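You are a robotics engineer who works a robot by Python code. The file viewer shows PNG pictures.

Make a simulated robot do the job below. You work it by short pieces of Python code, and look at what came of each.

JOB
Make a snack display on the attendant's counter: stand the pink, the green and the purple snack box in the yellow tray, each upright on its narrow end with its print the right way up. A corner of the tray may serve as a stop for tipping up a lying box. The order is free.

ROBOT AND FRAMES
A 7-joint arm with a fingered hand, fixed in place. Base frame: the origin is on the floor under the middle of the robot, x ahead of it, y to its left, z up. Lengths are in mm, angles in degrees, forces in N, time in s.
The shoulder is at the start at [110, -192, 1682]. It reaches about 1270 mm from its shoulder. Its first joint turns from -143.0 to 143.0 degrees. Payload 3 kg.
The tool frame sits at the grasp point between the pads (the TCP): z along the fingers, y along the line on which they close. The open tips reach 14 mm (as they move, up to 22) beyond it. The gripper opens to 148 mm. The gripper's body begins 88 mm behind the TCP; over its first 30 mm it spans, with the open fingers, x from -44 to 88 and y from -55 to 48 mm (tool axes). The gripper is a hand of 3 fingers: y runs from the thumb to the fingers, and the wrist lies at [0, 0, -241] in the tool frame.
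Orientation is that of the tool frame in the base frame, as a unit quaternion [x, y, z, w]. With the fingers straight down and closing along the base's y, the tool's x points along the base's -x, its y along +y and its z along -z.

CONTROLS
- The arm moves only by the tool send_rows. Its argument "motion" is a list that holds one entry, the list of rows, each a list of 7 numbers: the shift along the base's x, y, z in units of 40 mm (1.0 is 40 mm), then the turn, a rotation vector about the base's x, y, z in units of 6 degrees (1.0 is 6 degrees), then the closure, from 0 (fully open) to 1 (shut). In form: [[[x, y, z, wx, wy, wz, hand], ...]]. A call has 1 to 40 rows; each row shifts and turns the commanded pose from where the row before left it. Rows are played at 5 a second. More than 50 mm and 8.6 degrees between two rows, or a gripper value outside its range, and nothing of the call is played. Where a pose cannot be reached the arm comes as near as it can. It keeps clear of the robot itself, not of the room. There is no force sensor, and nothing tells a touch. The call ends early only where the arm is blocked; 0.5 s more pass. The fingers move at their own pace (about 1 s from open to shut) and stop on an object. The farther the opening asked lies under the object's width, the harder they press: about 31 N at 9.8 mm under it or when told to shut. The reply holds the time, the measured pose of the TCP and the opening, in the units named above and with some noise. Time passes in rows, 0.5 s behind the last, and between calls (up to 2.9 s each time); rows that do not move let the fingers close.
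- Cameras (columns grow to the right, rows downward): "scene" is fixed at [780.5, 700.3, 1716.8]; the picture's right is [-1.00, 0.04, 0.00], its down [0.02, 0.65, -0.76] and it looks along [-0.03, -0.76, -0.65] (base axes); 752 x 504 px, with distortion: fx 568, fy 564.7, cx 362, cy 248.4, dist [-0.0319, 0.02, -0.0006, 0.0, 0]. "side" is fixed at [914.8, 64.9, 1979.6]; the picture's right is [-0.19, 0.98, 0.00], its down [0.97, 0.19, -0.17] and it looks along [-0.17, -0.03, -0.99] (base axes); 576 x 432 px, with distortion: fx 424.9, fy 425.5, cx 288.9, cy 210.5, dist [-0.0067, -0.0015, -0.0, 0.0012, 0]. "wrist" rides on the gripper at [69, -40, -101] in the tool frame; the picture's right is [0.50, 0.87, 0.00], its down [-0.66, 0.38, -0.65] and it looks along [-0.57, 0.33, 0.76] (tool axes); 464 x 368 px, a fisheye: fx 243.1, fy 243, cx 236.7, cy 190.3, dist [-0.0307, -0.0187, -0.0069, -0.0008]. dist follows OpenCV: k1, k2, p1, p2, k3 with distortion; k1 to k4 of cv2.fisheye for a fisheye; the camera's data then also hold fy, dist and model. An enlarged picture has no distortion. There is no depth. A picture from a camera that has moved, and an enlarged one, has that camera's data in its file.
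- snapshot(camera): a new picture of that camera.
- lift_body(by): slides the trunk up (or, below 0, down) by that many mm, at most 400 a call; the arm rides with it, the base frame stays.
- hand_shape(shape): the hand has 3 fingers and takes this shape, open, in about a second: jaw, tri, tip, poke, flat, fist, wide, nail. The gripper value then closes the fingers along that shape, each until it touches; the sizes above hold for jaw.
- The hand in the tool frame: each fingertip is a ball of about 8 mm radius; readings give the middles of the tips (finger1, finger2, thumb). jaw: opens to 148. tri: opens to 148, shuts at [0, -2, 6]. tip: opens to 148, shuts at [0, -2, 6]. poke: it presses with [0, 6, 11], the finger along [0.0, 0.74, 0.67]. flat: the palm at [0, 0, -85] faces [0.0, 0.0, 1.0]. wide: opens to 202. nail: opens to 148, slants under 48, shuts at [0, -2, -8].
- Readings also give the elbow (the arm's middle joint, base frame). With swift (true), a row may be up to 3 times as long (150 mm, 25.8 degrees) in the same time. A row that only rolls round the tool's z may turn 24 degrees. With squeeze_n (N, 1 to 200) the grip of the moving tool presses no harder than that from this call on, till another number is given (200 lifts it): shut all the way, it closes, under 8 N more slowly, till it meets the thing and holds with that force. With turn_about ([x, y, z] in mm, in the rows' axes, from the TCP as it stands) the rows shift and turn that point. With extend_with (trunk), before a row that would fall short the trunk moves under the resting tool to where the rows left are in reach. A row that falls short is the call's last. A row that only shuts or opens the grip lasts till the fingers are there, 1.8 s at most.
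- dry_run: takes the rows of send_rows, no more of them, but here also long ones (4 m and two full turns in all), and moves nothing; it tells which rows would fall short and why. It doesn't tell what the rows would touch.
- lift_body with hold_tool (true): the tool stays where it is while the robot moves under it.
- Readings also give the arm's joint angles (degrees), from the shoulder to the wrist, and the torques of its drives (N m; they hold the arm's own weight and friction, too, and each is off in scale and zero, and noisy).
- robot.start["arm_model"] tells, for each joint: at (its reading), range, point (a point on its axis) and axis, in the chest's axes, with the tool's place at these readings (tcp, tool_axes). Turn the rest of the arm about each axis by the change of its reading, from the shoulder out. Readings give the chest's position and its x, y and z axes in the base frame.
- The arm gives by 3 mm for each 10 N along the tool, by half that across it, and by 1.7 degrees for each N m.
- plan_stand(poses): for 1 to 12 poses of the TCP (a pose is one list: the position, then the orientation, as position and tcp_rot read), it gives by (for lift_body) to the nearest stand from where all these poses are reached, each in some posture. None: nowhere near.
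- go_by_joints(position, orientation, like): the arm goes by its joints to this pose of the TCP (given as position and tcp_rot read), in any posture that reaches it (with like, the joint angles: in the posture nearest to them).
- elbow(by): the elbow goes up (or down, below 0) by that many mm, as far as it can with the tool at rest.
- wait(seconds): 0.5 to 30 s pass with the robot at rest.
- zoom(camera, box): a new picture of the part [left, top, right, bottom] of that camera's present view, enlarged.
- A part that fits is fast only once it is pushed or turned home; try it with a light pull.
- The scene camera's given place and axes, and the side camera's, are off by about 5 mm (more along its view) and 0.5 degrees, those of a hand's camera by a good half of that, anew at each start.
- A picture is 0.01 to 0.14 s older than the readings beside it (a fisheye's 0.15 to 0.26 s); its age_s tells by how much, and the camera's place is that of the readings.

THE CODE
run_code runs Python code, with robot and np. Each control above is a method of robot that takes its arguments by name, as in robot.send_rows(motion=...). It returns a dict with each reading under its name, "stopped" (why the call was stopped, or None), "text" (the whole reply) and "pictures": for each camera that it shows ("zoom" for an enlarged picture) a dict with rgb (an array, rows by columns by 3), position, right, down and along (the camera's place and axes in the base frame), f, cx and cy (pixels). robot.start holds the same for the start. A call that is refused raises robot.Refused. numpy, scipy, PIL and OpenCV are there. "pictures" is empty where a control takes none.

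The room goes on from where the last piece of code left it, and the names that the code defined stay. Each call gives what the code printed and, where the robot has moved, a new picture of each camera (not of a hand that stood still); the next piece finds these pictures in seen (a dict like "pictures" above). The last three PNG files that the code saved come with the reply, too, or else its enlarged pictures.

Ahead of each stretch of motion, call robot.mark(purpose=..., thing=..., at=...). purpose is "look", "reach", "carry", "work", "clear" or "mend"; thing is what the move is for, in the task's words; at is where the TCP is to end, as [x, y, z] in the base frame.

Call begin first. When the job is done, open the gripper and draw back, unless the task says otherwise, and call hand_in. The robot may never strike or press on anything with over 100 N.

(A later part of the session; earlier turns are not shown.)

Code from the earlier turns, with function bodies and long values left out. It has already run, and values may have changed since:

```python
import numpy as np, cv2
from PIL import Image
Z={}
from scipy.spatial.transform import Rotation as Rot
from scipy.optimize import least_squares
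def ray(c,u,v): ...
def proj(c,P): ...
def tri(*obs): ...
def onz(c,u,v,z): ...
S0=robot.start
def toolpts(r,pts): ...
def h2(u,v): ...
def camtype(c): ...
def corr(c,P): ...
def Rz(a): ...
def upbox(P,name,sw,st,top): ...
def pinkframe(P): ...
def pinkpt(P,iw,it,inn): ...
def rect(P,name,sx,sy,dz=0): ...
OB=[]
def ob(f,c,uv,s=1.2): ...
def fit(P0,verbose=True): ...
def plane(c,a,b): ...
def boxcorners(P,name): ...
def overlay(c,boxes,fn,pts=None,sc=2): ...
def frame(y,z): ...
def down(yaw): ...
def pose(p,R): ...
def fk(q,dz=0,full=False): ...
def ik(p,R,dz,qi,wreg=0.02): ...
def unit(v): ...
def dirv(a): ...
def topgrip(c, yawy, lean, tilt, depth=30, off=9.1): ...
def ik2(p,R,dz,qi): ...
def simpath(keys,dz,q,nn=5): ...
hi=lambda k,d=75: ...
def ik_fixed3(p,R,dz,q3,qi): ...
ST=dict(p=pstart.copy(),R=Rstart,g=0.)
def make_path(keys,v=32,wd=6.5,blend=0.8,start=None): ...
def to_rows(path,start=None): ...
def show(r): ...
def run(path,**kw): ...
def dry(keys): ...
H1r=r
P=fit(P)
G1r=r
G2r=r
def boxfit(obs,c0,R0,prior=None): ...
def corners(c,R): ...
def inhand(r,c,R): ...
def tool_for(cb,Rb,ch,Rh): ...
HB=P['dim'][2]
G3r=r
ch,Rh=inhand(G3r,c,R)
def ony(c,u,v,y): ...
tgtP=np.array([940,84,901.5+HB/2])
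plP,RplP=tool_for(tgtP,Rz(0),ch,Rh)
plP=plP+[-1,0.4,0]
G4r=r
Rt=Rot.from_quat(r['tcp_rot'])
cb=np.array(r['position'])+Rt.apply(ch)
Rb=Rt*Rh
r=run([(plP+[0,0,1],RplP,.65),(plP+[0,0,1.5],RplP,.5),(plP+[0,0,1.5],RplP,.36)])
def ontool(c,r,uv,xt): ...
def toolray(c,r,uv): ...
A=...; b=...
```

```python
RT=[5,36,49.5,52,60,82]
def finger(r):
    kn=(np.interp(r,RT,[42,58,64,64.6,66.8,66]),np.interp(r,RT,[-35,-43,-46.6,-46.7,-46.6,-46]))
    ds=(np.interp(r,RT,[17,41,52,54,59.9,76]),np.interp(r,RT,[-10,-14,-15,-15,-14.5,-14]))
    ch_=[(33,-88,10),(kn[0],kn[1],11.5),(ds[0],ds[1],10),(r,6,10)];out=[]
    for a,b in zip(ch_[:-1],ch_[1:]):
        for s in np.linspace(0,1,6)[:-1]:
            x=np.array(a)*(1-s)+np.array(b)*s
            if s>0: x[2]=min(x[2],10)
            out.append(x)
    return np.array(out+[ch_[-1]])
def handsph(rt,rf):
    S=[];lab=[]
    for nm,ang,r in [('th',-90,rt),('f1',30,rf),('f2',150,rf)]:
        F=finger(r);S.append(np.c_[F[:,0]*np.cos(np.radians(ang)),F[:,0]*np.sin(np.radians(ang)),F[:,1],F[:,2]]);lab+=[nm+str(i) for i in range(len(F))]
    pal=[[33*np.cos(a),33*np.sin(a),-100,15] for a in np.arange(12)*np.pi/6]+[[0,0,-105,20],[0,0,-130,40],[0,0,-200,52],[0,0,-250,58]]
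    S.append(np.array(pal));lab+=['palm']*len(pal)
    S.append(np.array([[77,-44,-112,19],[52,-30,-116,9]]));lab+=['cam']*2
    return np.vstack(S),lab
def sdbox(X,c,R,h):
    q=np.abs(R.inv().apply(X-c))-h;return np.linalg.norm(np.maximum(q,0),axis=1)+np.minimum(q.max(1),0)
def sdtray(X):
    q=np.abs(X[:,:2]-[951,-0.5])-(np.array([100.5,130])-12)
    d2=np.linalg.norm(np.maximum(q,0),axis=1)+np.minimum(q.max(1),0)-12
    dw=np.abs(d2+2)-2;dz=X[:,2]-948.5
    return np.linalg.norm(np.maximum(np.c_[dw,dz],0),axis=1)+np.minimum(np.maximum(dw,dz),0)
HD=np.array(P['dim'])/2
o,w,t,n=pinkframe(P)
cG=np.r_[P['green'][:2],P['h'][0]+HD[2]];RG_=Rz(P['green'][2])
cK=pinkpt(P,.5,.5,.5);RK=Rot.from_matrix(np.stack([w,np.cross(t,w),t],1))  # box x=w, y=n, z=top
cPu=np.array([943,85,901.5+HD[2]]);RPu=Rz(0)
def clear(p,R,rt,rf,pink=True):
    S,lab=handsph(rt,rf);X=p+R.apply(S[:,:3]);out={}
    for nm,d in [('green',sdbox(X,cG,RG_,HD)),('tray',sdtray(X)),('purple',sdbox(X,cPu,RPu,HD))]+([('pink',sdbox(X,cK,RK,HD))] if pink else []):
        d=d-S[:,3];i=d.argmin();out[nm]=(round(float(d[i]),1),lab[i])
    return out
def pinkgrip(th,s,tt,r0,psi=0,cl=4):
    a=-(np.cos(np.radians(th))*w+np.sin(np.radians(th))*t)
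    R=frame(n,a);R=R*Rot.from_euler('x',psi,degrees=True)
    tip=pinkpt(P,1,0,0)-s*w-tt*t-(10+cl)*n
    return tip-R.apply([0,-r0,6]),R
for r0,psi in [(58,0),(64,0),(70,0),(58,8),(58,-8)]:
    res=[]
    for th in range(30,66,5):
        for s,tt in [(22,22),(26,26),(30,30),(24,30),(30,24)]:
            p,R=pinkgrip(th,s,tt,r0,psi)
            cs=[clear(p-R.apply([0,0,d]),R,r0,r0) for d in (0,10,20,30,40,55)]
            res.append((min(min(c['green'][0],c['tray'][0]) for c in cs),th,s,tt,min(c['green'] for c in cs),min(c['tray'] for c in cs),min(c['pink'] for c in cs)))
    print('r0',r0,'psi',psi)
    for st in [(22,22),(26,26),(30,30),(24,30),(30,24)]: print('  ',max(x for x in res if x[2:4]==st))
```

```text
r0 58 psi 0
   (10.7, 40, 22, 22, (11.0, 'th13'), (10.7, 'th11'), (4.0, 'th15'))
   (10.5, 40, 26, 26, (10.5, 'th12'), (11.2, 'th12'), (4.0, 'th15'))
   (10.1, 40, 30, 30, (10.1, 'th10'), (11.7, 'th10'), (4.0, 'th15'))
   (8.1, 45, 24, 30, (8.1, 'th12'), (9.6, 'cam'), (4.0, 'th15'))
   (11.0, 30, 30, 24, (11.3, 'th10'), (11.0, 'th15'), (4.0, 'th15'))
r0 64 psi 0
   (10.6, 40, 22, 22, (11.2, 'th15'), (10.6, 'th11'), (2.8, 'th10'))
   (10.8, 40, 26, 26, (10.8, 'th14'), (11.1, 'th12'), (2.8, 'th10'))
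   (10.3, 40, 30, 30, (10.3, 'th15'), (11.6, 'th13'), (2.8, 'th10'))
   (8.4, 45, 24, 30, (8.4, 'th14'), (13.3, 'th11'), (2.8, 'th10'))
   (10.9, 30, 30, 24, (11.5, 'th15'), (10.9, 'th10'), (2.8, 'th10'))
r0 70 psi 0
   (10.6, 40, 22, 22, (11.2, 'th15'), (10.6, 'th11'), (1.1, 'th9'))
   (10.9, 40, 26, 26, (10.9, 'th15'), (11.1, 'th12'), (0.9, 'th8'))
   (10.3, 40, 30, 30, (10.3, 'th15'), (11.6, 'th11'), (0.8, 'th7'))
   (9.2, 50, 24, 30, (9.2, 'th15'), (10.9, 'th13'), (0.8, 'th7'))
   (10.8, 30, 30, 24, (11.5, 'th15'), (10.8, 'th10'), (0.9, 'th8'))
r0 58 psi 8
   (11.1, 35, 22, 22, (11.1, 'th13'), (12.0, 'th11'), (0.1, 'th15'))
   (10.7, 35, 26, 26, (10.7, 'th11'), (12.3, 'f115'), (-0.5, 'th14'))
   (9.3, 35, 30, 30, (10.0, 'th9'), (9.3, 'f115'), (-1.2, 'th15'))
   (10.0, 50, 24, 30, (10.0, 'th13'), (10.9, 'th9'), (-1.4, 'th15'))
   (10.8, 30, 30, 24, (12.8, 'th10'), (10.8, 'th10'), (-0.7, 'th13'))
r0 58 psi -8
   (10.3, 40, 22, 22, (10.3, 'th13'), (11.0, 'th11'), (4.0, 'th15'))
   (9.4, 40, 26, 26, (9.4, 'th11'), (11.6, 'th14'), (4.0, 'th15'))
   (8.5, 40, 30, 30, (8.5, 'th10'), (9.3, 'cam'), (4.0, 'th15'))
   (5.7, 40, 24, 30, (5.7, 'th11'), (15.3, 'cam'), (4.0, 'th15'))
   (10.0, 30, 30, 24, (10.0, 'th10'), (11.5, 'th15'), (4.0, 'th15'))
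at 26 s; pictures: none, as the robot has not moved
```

```python
gK,RgK=pinkgrip(40,30,30,60)
aK=RgK.apply([0,0,1]);print(gK,RgK.as_matrix().T)
def rr(g): return 82.2-74.2*g
def pathclear(pa,rt=None,rf=None,pink=True):
    best={}
    for i,(p,R,g) in enumerate(pa):
        for k,v in clear(p,R,rt or rr(g),rf or rr(g),pink).items():
            if k not in best or v[0]<best[k][0]: best[k]=(v[0],v[1],i)
    return best
keys=[(ST['p']+[-14,3,66],ST['R'],.33,22),(gK-115*aK+[15,0,25],RgK,.30),(gK-60*aK,RgK,.30,22)]
pa1=make_path(keys);print(len(pa1),pathclear(pa1))
for i,(p,R,g) in enumerate(pa1): print(i,p,clear(p,R,rr(g),rr(g)))
# nominal hold after closing
pfin=gK.copy();chK,RhK=RgK.inv().apply(cK-gK),RgK.inv()*RK;print(chK);chK[1]=-23
RbK=Rot.from_matrix(np.stack([[-1,0,0],[0,-1,0],[0,0,1]],1))
plK,RplK=tool_for([943,-2,901.5+HD[2]],RbK,chK,RhK);print(plK,RplK.as_matrix().T)
dry([k[:3] for k in keys]+[(gK,RgK,.3),(gK+[20,0,100],RgK,.3),(plK+[0,0,90],RplK,.3),(plK,RplK,.3)])
```

```text
[ 901.9 -160.8  983.8] [[ 0.4  0.8 -0.5]
 [ 0.8 -0.   0.6]
 [ 0.5 -0.7 -0.6]]
24 {'green': (28.8, 'th15', 23), 'tray': (24.7, 'th15', 23), 'purple': (2.5, 'th15', 0), 'pink': (12.9, 'th15', 23)}
0 [ 937.7   61.4 1001.8] {'green': (184.4, 'f25'), 'tray': (38.4, 'th15'), 'purple': (2.5, 'th15'), 'pink': (155.1, 'f25')}
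1 [ 936.1   61.8 1009.6] {'green': (185.0, 'f25'), 'tray': (44.8, 'f215'), 'purple': (3.1, 'th15'), 'pink': (157.1, 'f25')}
2 [ 932.5   62.6 1026.6] {'green': (187.5, 'f25'), 'tray': (56.0, 'f215'), 'purple': (4.5, 'th15'), 'pink': (159.3, 'f215')}
3 [ 928.    63.  1046.7] {'green': (191.8, 'f25'), 'tray': (72.1, 'f215'), 'purple': (16.2, 'th15'), 'pink': (161.1, 'f215')}
4 [ 923.6   60.3 1061.4] {'green': (189.9, 'f215'), 'tray': (85.7, 'f215'), 'purple': (26.6, 'th15'), 'pink': (159.8, 'f215')}
5 [ 919.1   52.5 1066.9] {'green': (179.1, 'f215'), 'tray': (92.9, 'f215'), 'purple': (26.2, 'th15'), 'pink': (151.0, 'f215')}
6 [ 914.7   42.1 1067.9] {'green': (165.5, 'f215'), 'tray': (97.2, 'f215'), 'purple': (22.4, 'th15'), 'pink': (138.9, 'f215')}
7 [ 910.3   31.5 1068.6] {'green': (152.4, 'f215'), 'tray': (97.7, 'th15'), 'purple': (18.5, 'th15'), 'pink': (127.7, 'f215')}
8 [ 905.9   21.  1069.2] {'green': (140.5, 'f215'), 'tray': (93.0, 'th15'), 'purple': (15.1, 'th15'), 'pink': (117.9, 'f215')}
9 [ 901.5   10.4 1069.9] {'green': (129.9, 'f215'), 'tray': (87.2, 'th15'), 'purple': (15.5, 'th15'), 'pink': (109.8, 'f215')}
10 [ 897.1   -0.2 1070.6] {'green': (120.7, 'f215'), 'tray': (82.3, 'th15'), 'purple': (24.8, 'th15'), 'pink': (103.5, 'f215')}
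11 [ 892.8  -10.8 1071.2] {'green': (113.0, 'f215'), 'tray': (78.5, 'th15'), 'purple': (38.9, 'th15'), 'pink': (99.1, 'f215')}
12 [ 888.4  -21.3 1071.9] {'green': (107.0, 'f215'), 'tray': (75.9, 'th15'), 'purple': (54.9, 'th15'), 'pink': (96.7, 'f215')}
13 [ 884.   -31.9 1072.5] {'green': (102.7, 'f215'), 'tray': (74.3, 'th15'), 'purple': (71.2, 'th13'), 'pink': (96.0, 'f215')}
14 [ 879.6  -42.5 1073.2] {'green': (99.9, 'f215'), 'tray': (73.6, 'th15'), 'purple': (81.7, 'cam'), 'pink': (96.8, 'f215')}
15 [ 875.2  -53.1 1073.9] {'green': (98.5, 'f215'), 'tray': (73.9, 'th15'), 'purple': (77.1, 'cam'), 'pink': (98.9, 'f215')}
16 [ 870.8  -63.7 1074.5] {'green': (98.4, 'f215'), 'tray': (75.3, 'th15'), 'purple': (75.6, 'cam'), 'pink': (89.3, 'th15')}
17 [ 866.6  -74.3 1074.7] {'green': (84.7, 'th15'), 'tray': (77.0, 'th15'), 'purple': (77.1, 'cam'), 'pink': (78.6, 'th15')}
18 [ 864.2  -85.1 1070.7] {'green': (69.1, 'th15'), 'tray': (74.6, 'th15'), 'purple': (78.6, 'cam'), 'pink': (67.4, 'th15')}
19 [ 865.4  -96.2 1058.2] {'green': (55.1, 'th15'), 'tray': (62.8, 'th15'), 'purple': (75.5, 'cam'), 'pink': (51.5, 'th15')}
20 [ 868.7 -107.5 1041. ] {'green': (43.3, 'th15'), 'tray': (45.9, 'th15'), 'purple': (71.8, 'cam'), 'pink': (32.6, 'th15')}
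21 [ 871.6 -116.7 1026.5] {'green': (33.8, 'th15'), 'tray': (31.7, 'th15'), 'purple': (71.8, 'cam'), 'pink': (18.4, 'th15')}
22 [ 872.9 -120.9 1019.8] {'green': (29.5, 'th15'), 'tray': (25.6, 'th15'), 'purple': (73.0, 'cam'), 'pink': (13.5, 'th15')}
23 [ 873.1 -121.5 1018.8] {'green': (28.8, 'th15'), 'tray': (24.7, 'th15'), 'purple': (73.2, 'cam'), 'pink': (12.9, 'th15')}
[ -9.9 -26.6  39.6]
[919.  -25.  993.7] [[ 0.6  0.   0.8]
 [ 0.  -1.  -0. ]
 [ 0.8  0.  -0.6]]
every row is in reach
fingertips at the last pose, as now bent (base frame): [[956.0, -52.0, 1026.0], [894.0, -52.0, 953.0], [925.0, 30.0, 989.0]]
at 26 s; pictures: scene, wrist, side
```

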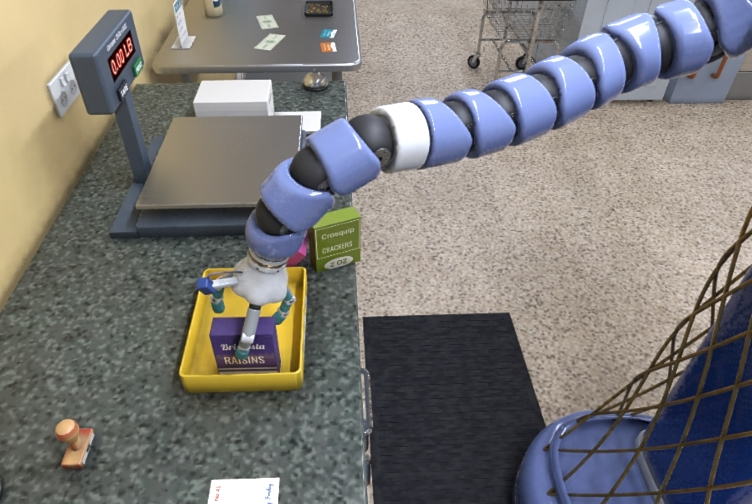

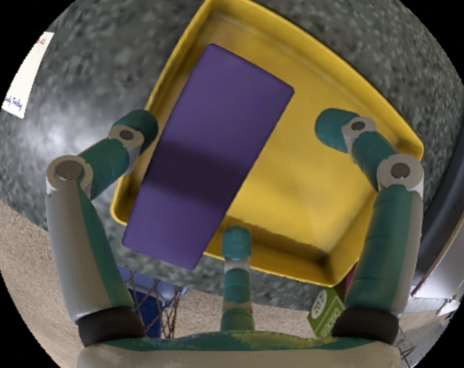

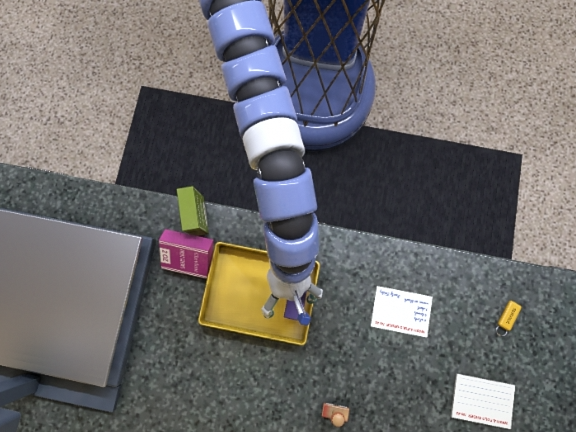

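```python
up1=ST['p']+[-14,7,75]
robot.mark(purpose='clear',thing='purple snack box',at=[float(x) for x in up1])
r=run(make_path([(ST['p']+[-3,5,18],ST['R'],.33,16),(up1,ST['R'],.30,28)],blend=.6))
robot.mark(purpose='reach',thing='pink snack box',at=[float(x) for x in gK])
pa1=make_path([(gK-110*aK+[15,0,20],RgK,.30),(gK-60*aK,RgK,.30,22)],wd=7);print(len(pa1),pathclear(pa1))
r=run(pa1);K1r=r
Z['wr12']=robot.zoom(camera='wrist',box=[90,40,350,300])['pictures']['zoom']
Z['sc12']=robot.zoom(camera='scene',box=[235,185,385,310])['pictures']['zoom']
Z['sd12']=robot.zoom(camera='side',box=[140,175,270,290])['pictures']['zoom']
tp=toolpts(r,r['fingertips'])
for i,k in enumerate(['wr12','sc12','sd12']):
    overlay(corr(Z[k],P),[corners(cK,RK),corners(cG,RG_)],'o%d.png'%(i+1),pts=tp)
```

```text
stopped None | t 27.9 pos [ 925.    67.6 1074.1] err [ 1.  -0.8 -1.5] rot err [ 0.2 -0.1  0. ] gap 102.2
  tips [[51.2, 28.5, 5.4], [-51.4, 30.3, 5.3], [0.4, -60.4, 5.9]] q [8.7, 23.2, -20.6, 8.9, -21.8, -31.1, 115.0] elbow [613.1, -37.5, 1307.4] chest [-19.9, -1.7, 1506.3]
20 {'green': (28.8, 'th15', 19), 'tray': (24.7, 'th15', 19), 'purple': (17.8, 'th15', 5), 'pink': (12.9, 'th15', 19)}
stopped None | t 33.0 pos [ 874.7 -121.4 1018.9] err [1.6 0.1 0.1] rot err [-0.2 -0.1 -0.1] gap 102.2
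  tips [[51.2, 28.5, 5.4], [-51.4, 30.3, 5.3], [0.4, -60.4, 5.9]] q [14.9, 33.7, -31.0, -12.2, -47.7, -22.6, 89.7] elbow [588.1, -9.0, 1362.1] chest [-20.5, -0.4, 1504.7]
at 33 s; pictures: scene, wrist, side, o1.png, o2.png, o3.png
```

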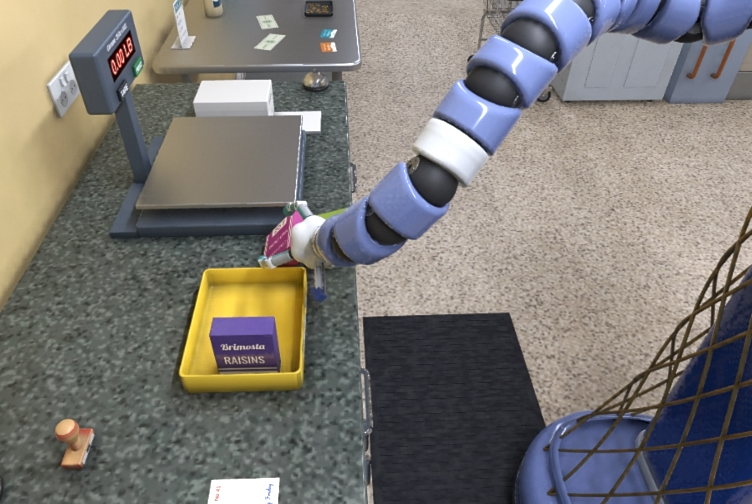

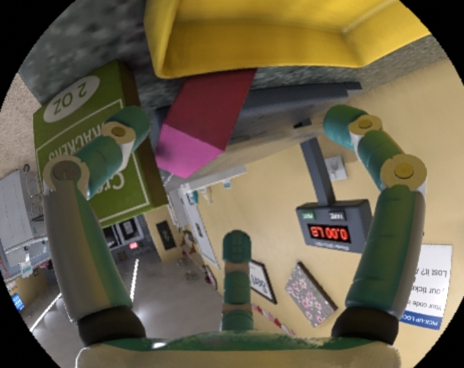

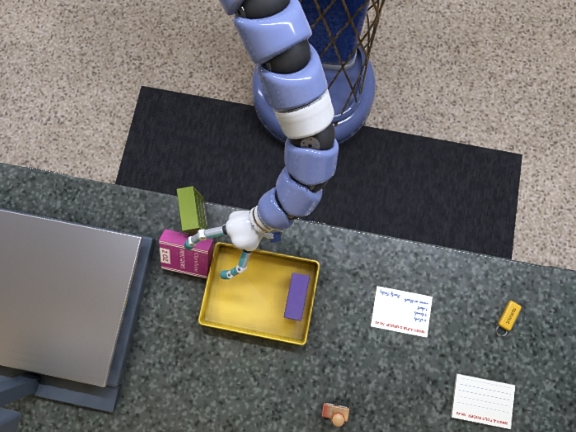

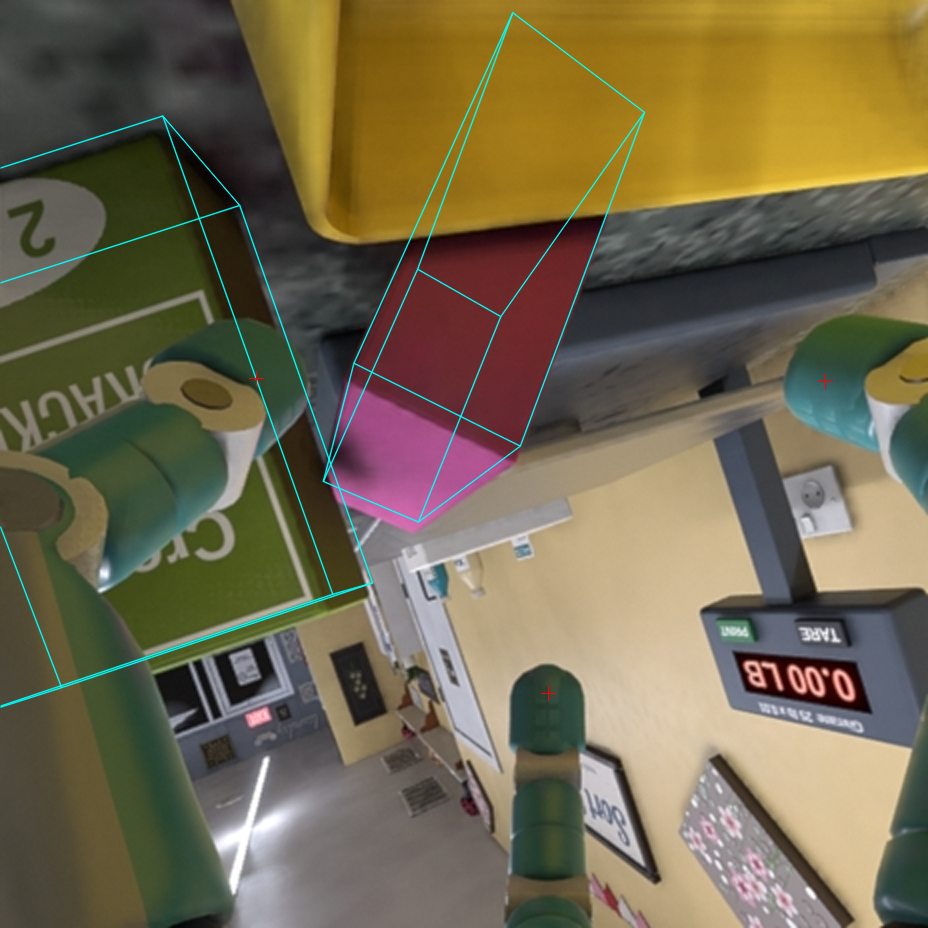

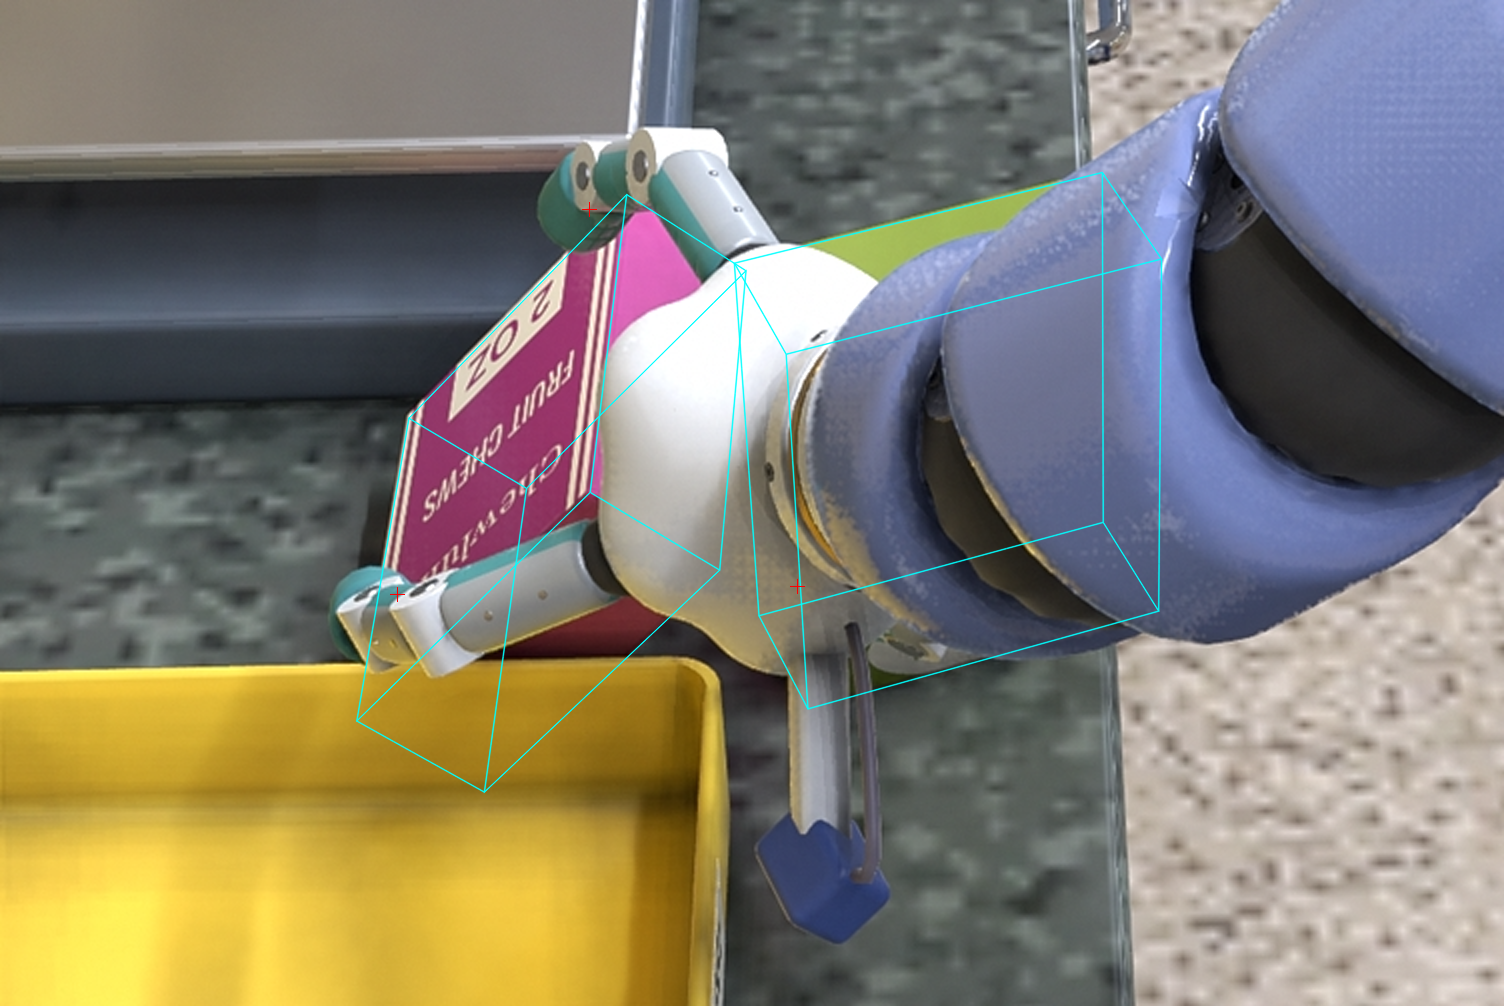

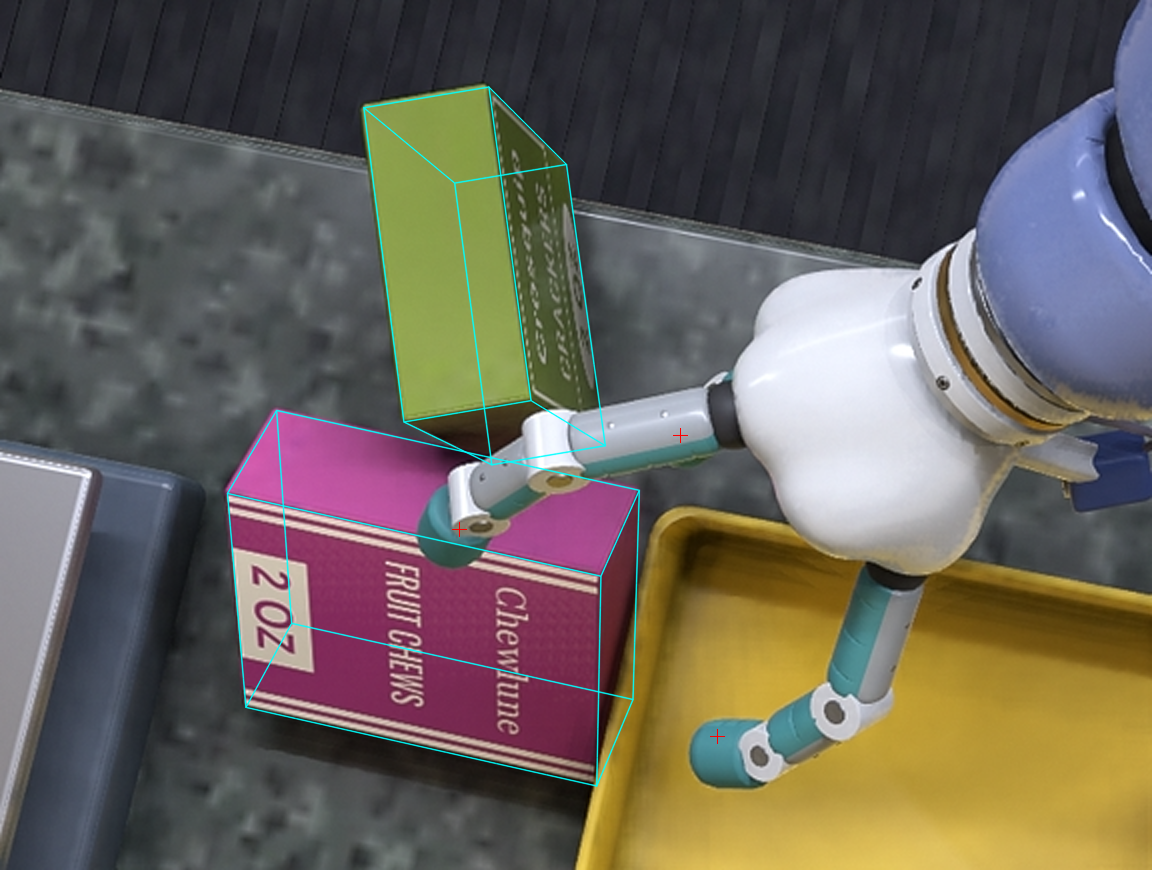

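```python
wr12=Z['wr12']
Z['wr13']=robot.zoom(camera='wrist',box=[110,50,270,210])['pictures']['zoom']
Image.fromarray(cv2.resize(Z['wr13']['rgb'],None,fx=2,fy=2,interpolation=cv2.INTER_CUBIC)).save('o1.png')
Z['wr14']=robot.zoom(camera='wrist',box=[20,40,190,240])['pictures']['zoom']
Image.fromarray(cv2.resize(np.clip(Z['wr14']['rgb']*1.5,0,255).astype(np.uint8),None,fx=2,fy=2,interpolation=cv2.INTER_CUBIC)).save('o2.png')
print(Z['wr13']['f'],Z['wr14']['f'],wr12['f'])
```

```text
541.6 188.1 309.6
at 33 s; pictures: o1.png, o2.png
```

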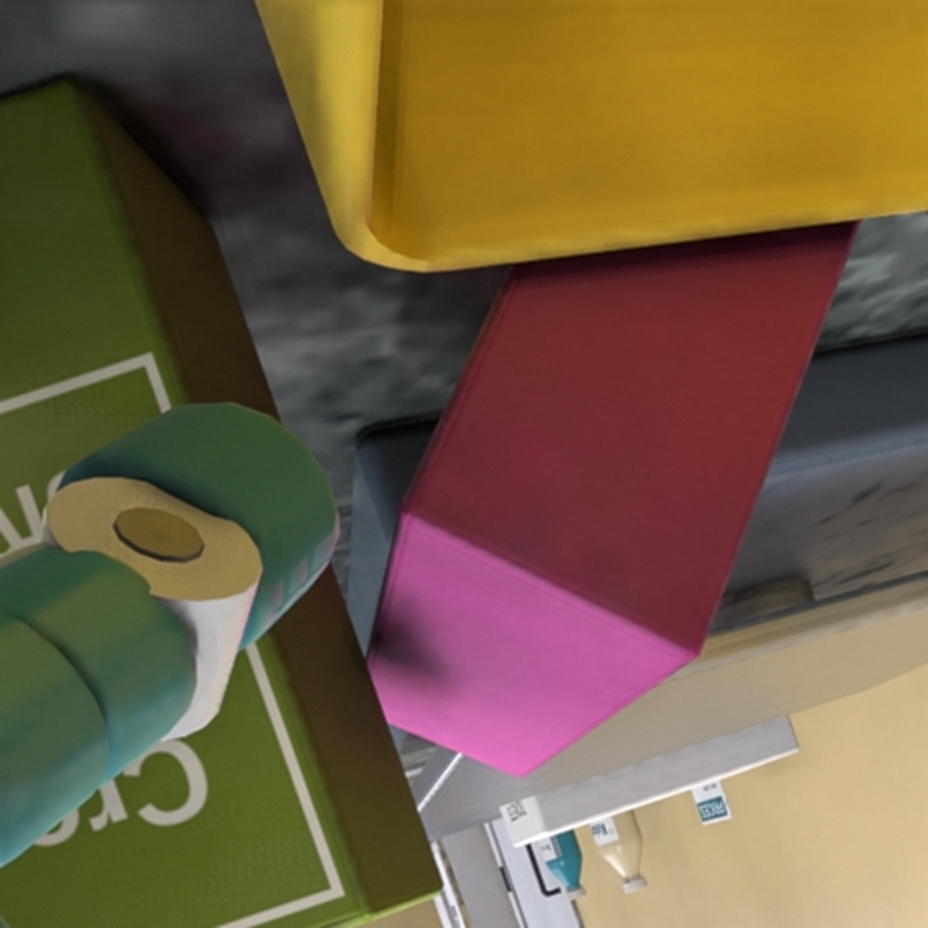

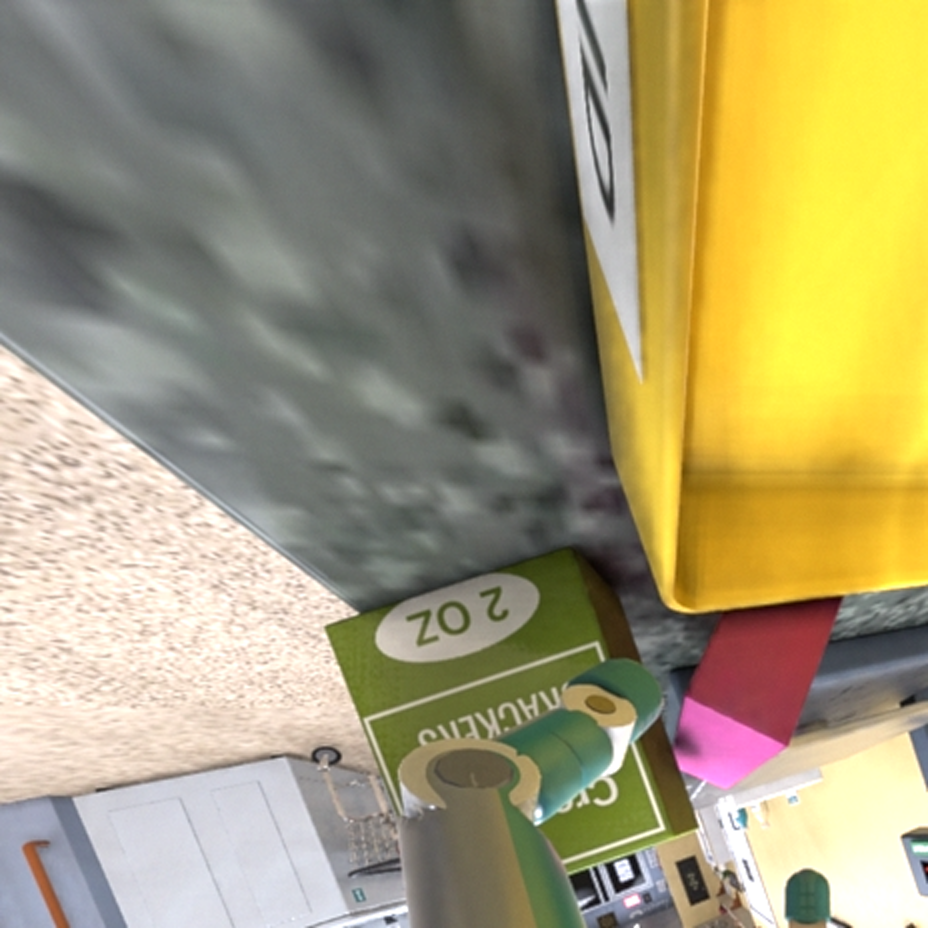

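```python
wr13,wr14=Z['wr13'],Z['wr14']
loc=[(lambda P:pinkpt(P,1,0,0),wr13,(403,510)),(lambda P:pinkpt(P,1,0,1),wr13,(701,655)),(lambda P:pinkpt(P,1,1,1),wr13,(520,779)),
 (lambda P:upbox(P,'green',1,1,0),wr13,(72,77)),(lambda P:upbox(P,'green',1,-1,0),wr13,(212,222)),(lambda P:upbox(P,'green',1,1,1),wr13,(365,922)),(lambda P:upbox(P,'green',1,-1,1),wr13,(442,890)),
 (lambda P:upbox(P,'green',-1,1,0),wr14,(325,627))]
def locfit(loc,rot=0.25):
    def r(x):
        out=[]
        for f,c,uv in loc:
            cc=corr(c,P);X=f(P);X=cc['position']+Rot.from_rotvec(np.radians(x[3:])).apply(X-cc['position'])+x[:3]
            out+=list((proj(cc,X)[0]-h2(*uv))/1.5)
        return np.r_[out,x[:3]/4,x[3:]/rot]
    s=least_squares(r,np.zeros(6));print('scene shift seen from the hand',s.x.round(2).tolist(),s.fun[:-6].round(1));return s.x
sh=locfit(loc)
nOB=len(OB)
for f,c,uv in loc: ob(f,c,h2(*uv),2.5)
P2=fit(P)
print(pinkpt(P2,1,0,0)-pinkpt(P,1,0,0),upbox(P2,'green',1,1,1)-upbox(P,'green',1,1,1))
```

```text
scene shift seen from the hand [-2.99, 0.65, 3.11, -0.22, -0.21, 0.1] [ 0.4  1.  -0.7  0.7  1.5 -0.4 -0.1 -0.8 -0.8  1.6  1.  -2.  -0.3  0.1 -1.6 -0.7]
sc [-1.55, 2.88, 11.65, -0.26, 0.59, -0.16] +- [1.7 1.7 1.8 0.1 0.1 0.1]
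sd [3.24, 1.78, -0.17, -0.03, -0.23, 0.05] +- [2.2 2.  1.7 0.1 0.1 0.1]
wr [-1.66, -1.3, 1.34, 0.16, 0.15, 0.05] +- [0.7 0.6 0.6 0.1 0.1 0.1]
h [900.66] +- [0.5]
dim [98.12, 38.61, 117.84] +- [0.3 0.2 0.4]
green [791.18, -196.7, 20.61] +- [0.6 0.9 0.3]
purple [800.05, 99.42, 103.59] +- [0.4 0.6 0.2]
pink [911.69, -133.75, -1.59, 49.46] +- [0.9 1.1 0.3 0.4]
card [928.47, 349.91, 0.15, 99.5, 139.02] +- [0.7 0.8 0.1 0.4 0.4]
pad [1097.63, 569.15, 0.14, 99.68, 138.76, 7.25] +- [1.3 1.2 0.2 0.5 0.6 0.7]
m1 [102.91, -842.39] +- [4.2 4.7]
m2 [100.98, 1040.43] +- [5.9 5.2]
rms 0.6638564512463249 [(75, [-3.2, 0.9])]
[-3.2  1.4  1.9] [-3.2  1.6  2. ]
at 33 s; pictures: none, as the robot has not moved
```

```python
P=P2
C={k:corr(v,P) for k,v in Z.items()}
TC=np.array([tri((C['sc3'],*a),(C['sd3'],*b))[0] for a,b in [((514,44),(153,75)),((497,404),(477,136)),((87,414),(430,398)),((175,51),(94,332))]]);print(TC,TC.mean(0))
TM=TC.mean(0)
def sdtray(X):
    q=np.abs(X[:,:2]-TM[:2])-(np.array([100,129.5])-12)
    d2=np.linalg.norm(np.maximum(q,0),axis=1)+np.minimum(q.max(1),0)-12
    dw=np.abs(d2+2)-2;dz=X[:,2]-950.5
    return np.linalg.norm(np.maximum(np.c_[dw,dz],0),axis=1)+np.minimum(np.maximum(dw,dz),0)
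HD=np.array(P['dim'])/2
o,w,t,n=pinkframe(P)
cG=np.r_[P['green'][:2],P['h'][0]+HD[2]];RG_=Rz(P['green'][2])
cK=pinkpt(P,.5,.5,.5);RK=Rot.from_matrix(np.stack([w,np.cross(t,w),t],1))
cPu=np.array([940.5,86,903.5+HD[2]])
gK,RgK=pinkgrip(40,30,30,60);aK=RgK.apply([0,0,1]);print(gK)
cmdK=gK-np.array([1.3,0,0])
pa=make_path([(cmdK-42*aK,RgK,.3,14),(cmdK,RgK,.3,12)],blend=.6);print(len(pa),pathclear([(p+[1.3,0,0],R,g) for p,R,g in pa]))
robot.mark(purpose='reach',thing='pink snack box',at=[float(x) for x in gK])
r=run(pa);K2r=r
Z['wr15']=robot.zoom(camera='wrist',box=[60,20,360,320])['pictures']['zoom']
Z['sd15']=robot.zoom(camera='side',box=[140,175,270,290])['pictures']['zoom']
tp=toolpts(r,r['fingertips'])
for i,k in enumerate(['wr15','sd15']):
    overlay(corr(Z[k],P),[corners(cK,RK),corners(cG,RG_)],'o%d.png'%(i+1),pts=tp)
```

```text
[[ 851.5 -124.4  950.5]
 [ 851.1  125.6  950.3]
 [1043.7  125.1  951.4]
 [1044.2 -126.6  949.2]] [947.6  -0.1 950.4]
[ 898.7 -159.5  985.8]
8 {'green': (10.3, 'th14', 4), 'tray': (11.4, 'th15', 3), 'purple': (71.3, 'cam', 0), 'pink': (3.7, 'th15', 2)}
stopped None | t 34.9 pos [ 899.1 -160.   985.1] err [ 1.7 -0.5 -0.7] rot err [-0.2  0.1 -0. ] gap 102.2
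  tips [[51.2, 28.5, 5.4], [-51.4, 30.3, 5.3], [0.4, -60.4, 5.9]] q [15.5, 31.2, -27.1, -11.1, -57.8, -22.3, 88.5] elbow [609.5, -42.1, 1328.3] chest [-20.4, -0.6, 1504.7]
at 35 s; pictures: scene, wrist, side, o1.png, o2.png
```

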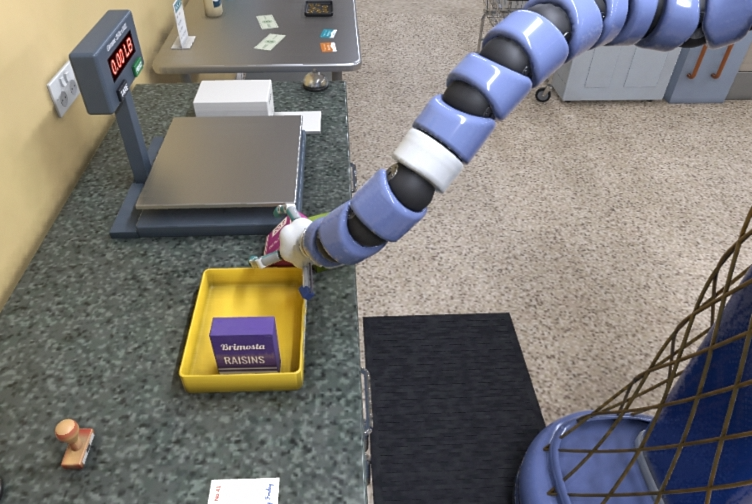

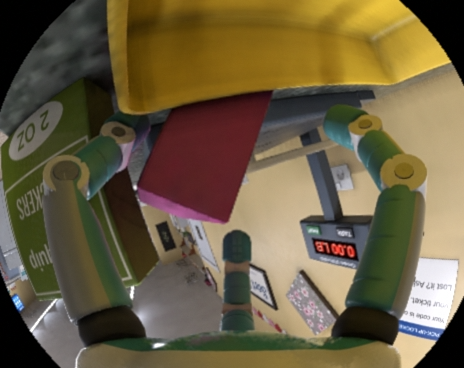

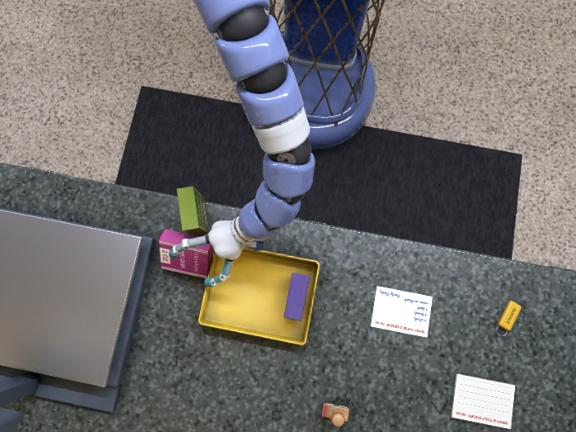

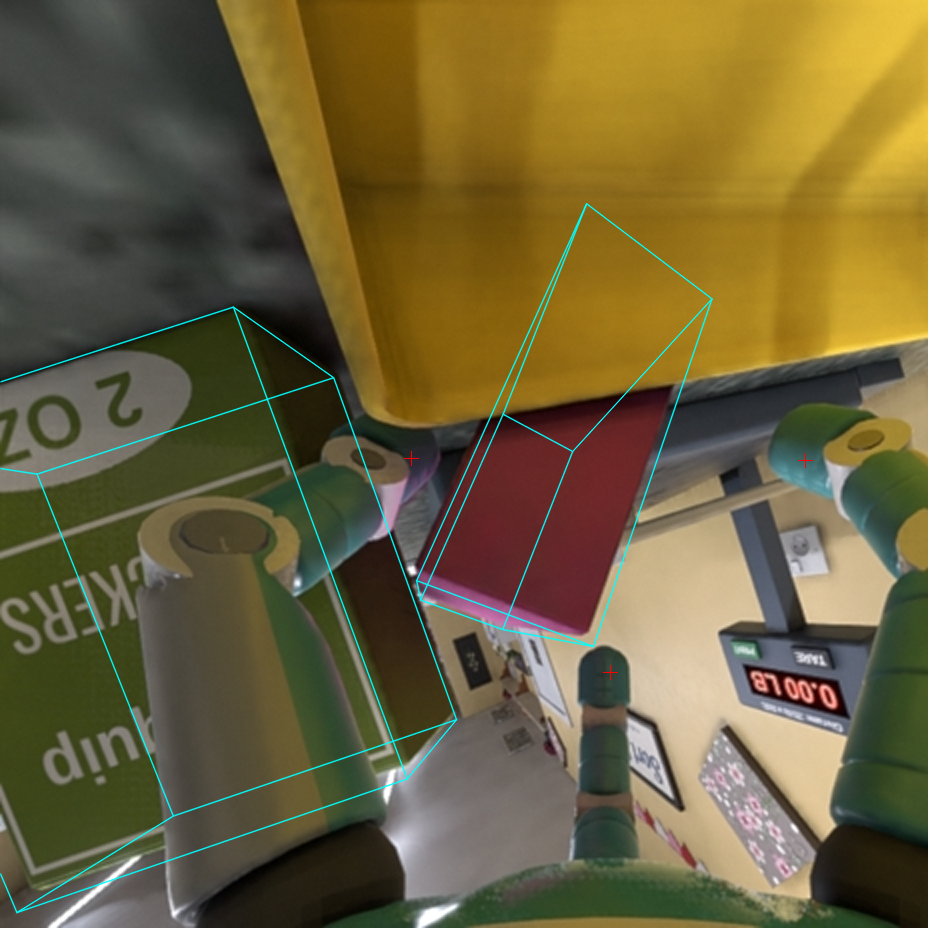

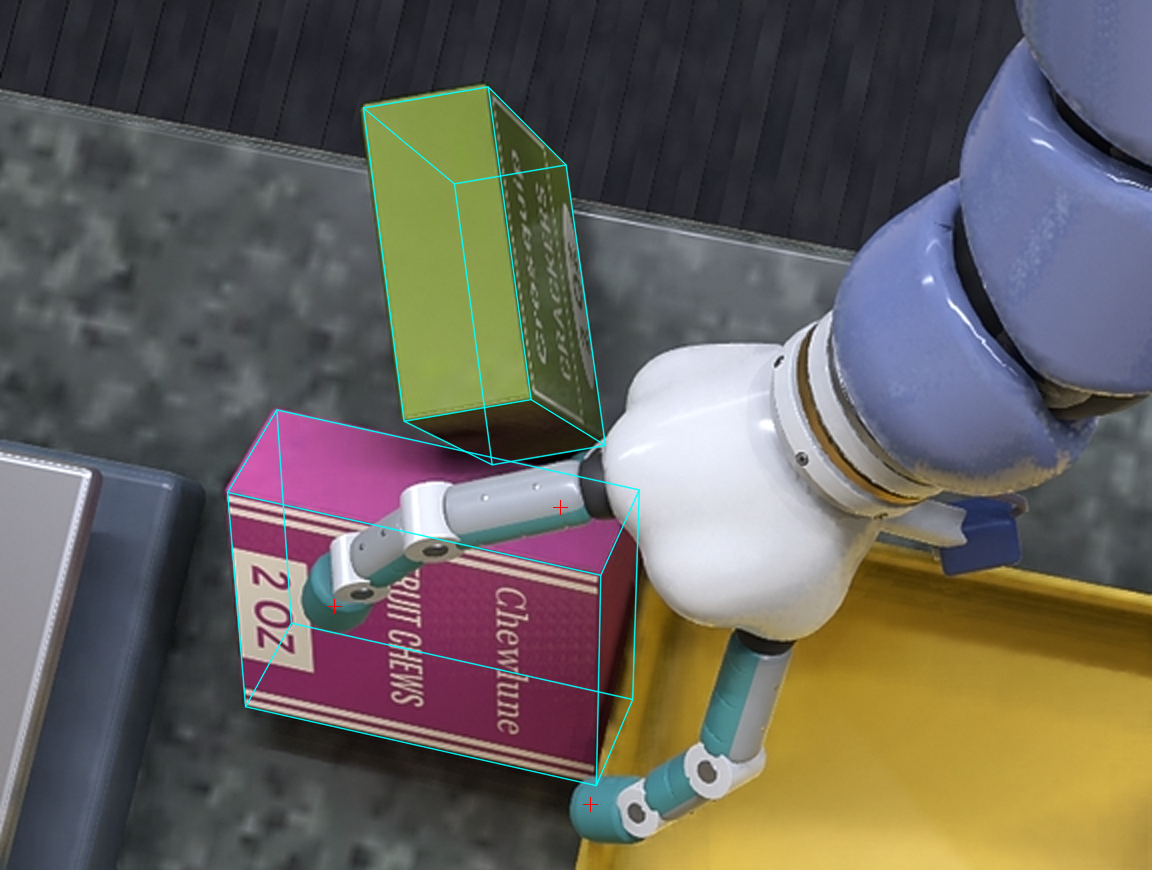

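```python
r=run([(cmdK,RgK,g) for g in (.4,.5,.6,.7,1.0)],squeeze_n=22);K3r=r
Z['wr16']=robot.zoom(camera='wrist',box=[60,20,360,320])['pictures']['zoom']
Z['sd16']=robot.zoom(camera='side',box=[140,175,270,290])['pictures']['zoom']
Z['sc16']=robot.zoom(camera='scene',box=[235,185,385,310])['pictures']['zoom']
tp=toolpts(r,r['fingertips'])
for i,k in enumerate(['wr16','sd16','sc16']):
    overlay(corr(Z[k],P),[corners(cK,RK),corners(cG,RG_)],'o%d.png'%(i+1),pts=tp)
```

```text
stopped None | t 38.2 pos [ 899.4 -160.3  984.8] err [ 2.  -0.8 -1. ] rot err [-0.2  0.   0.1] gap 45.9
  tips [[10.8, 12.9, 1.1], [-11.5, 11.8, 0.1], [0.3, -35.9, 5.8]] q [15.6, 31.2, -27.1, -11.1, -57.8, -22.3, 88.5] elbow [609.5, -42.1, 1328.3] chest [-20.3, -0.7, 1504.7]
at 38 s; pictures: scene, wrist, side, o1.png, o2.png, o3.png
```

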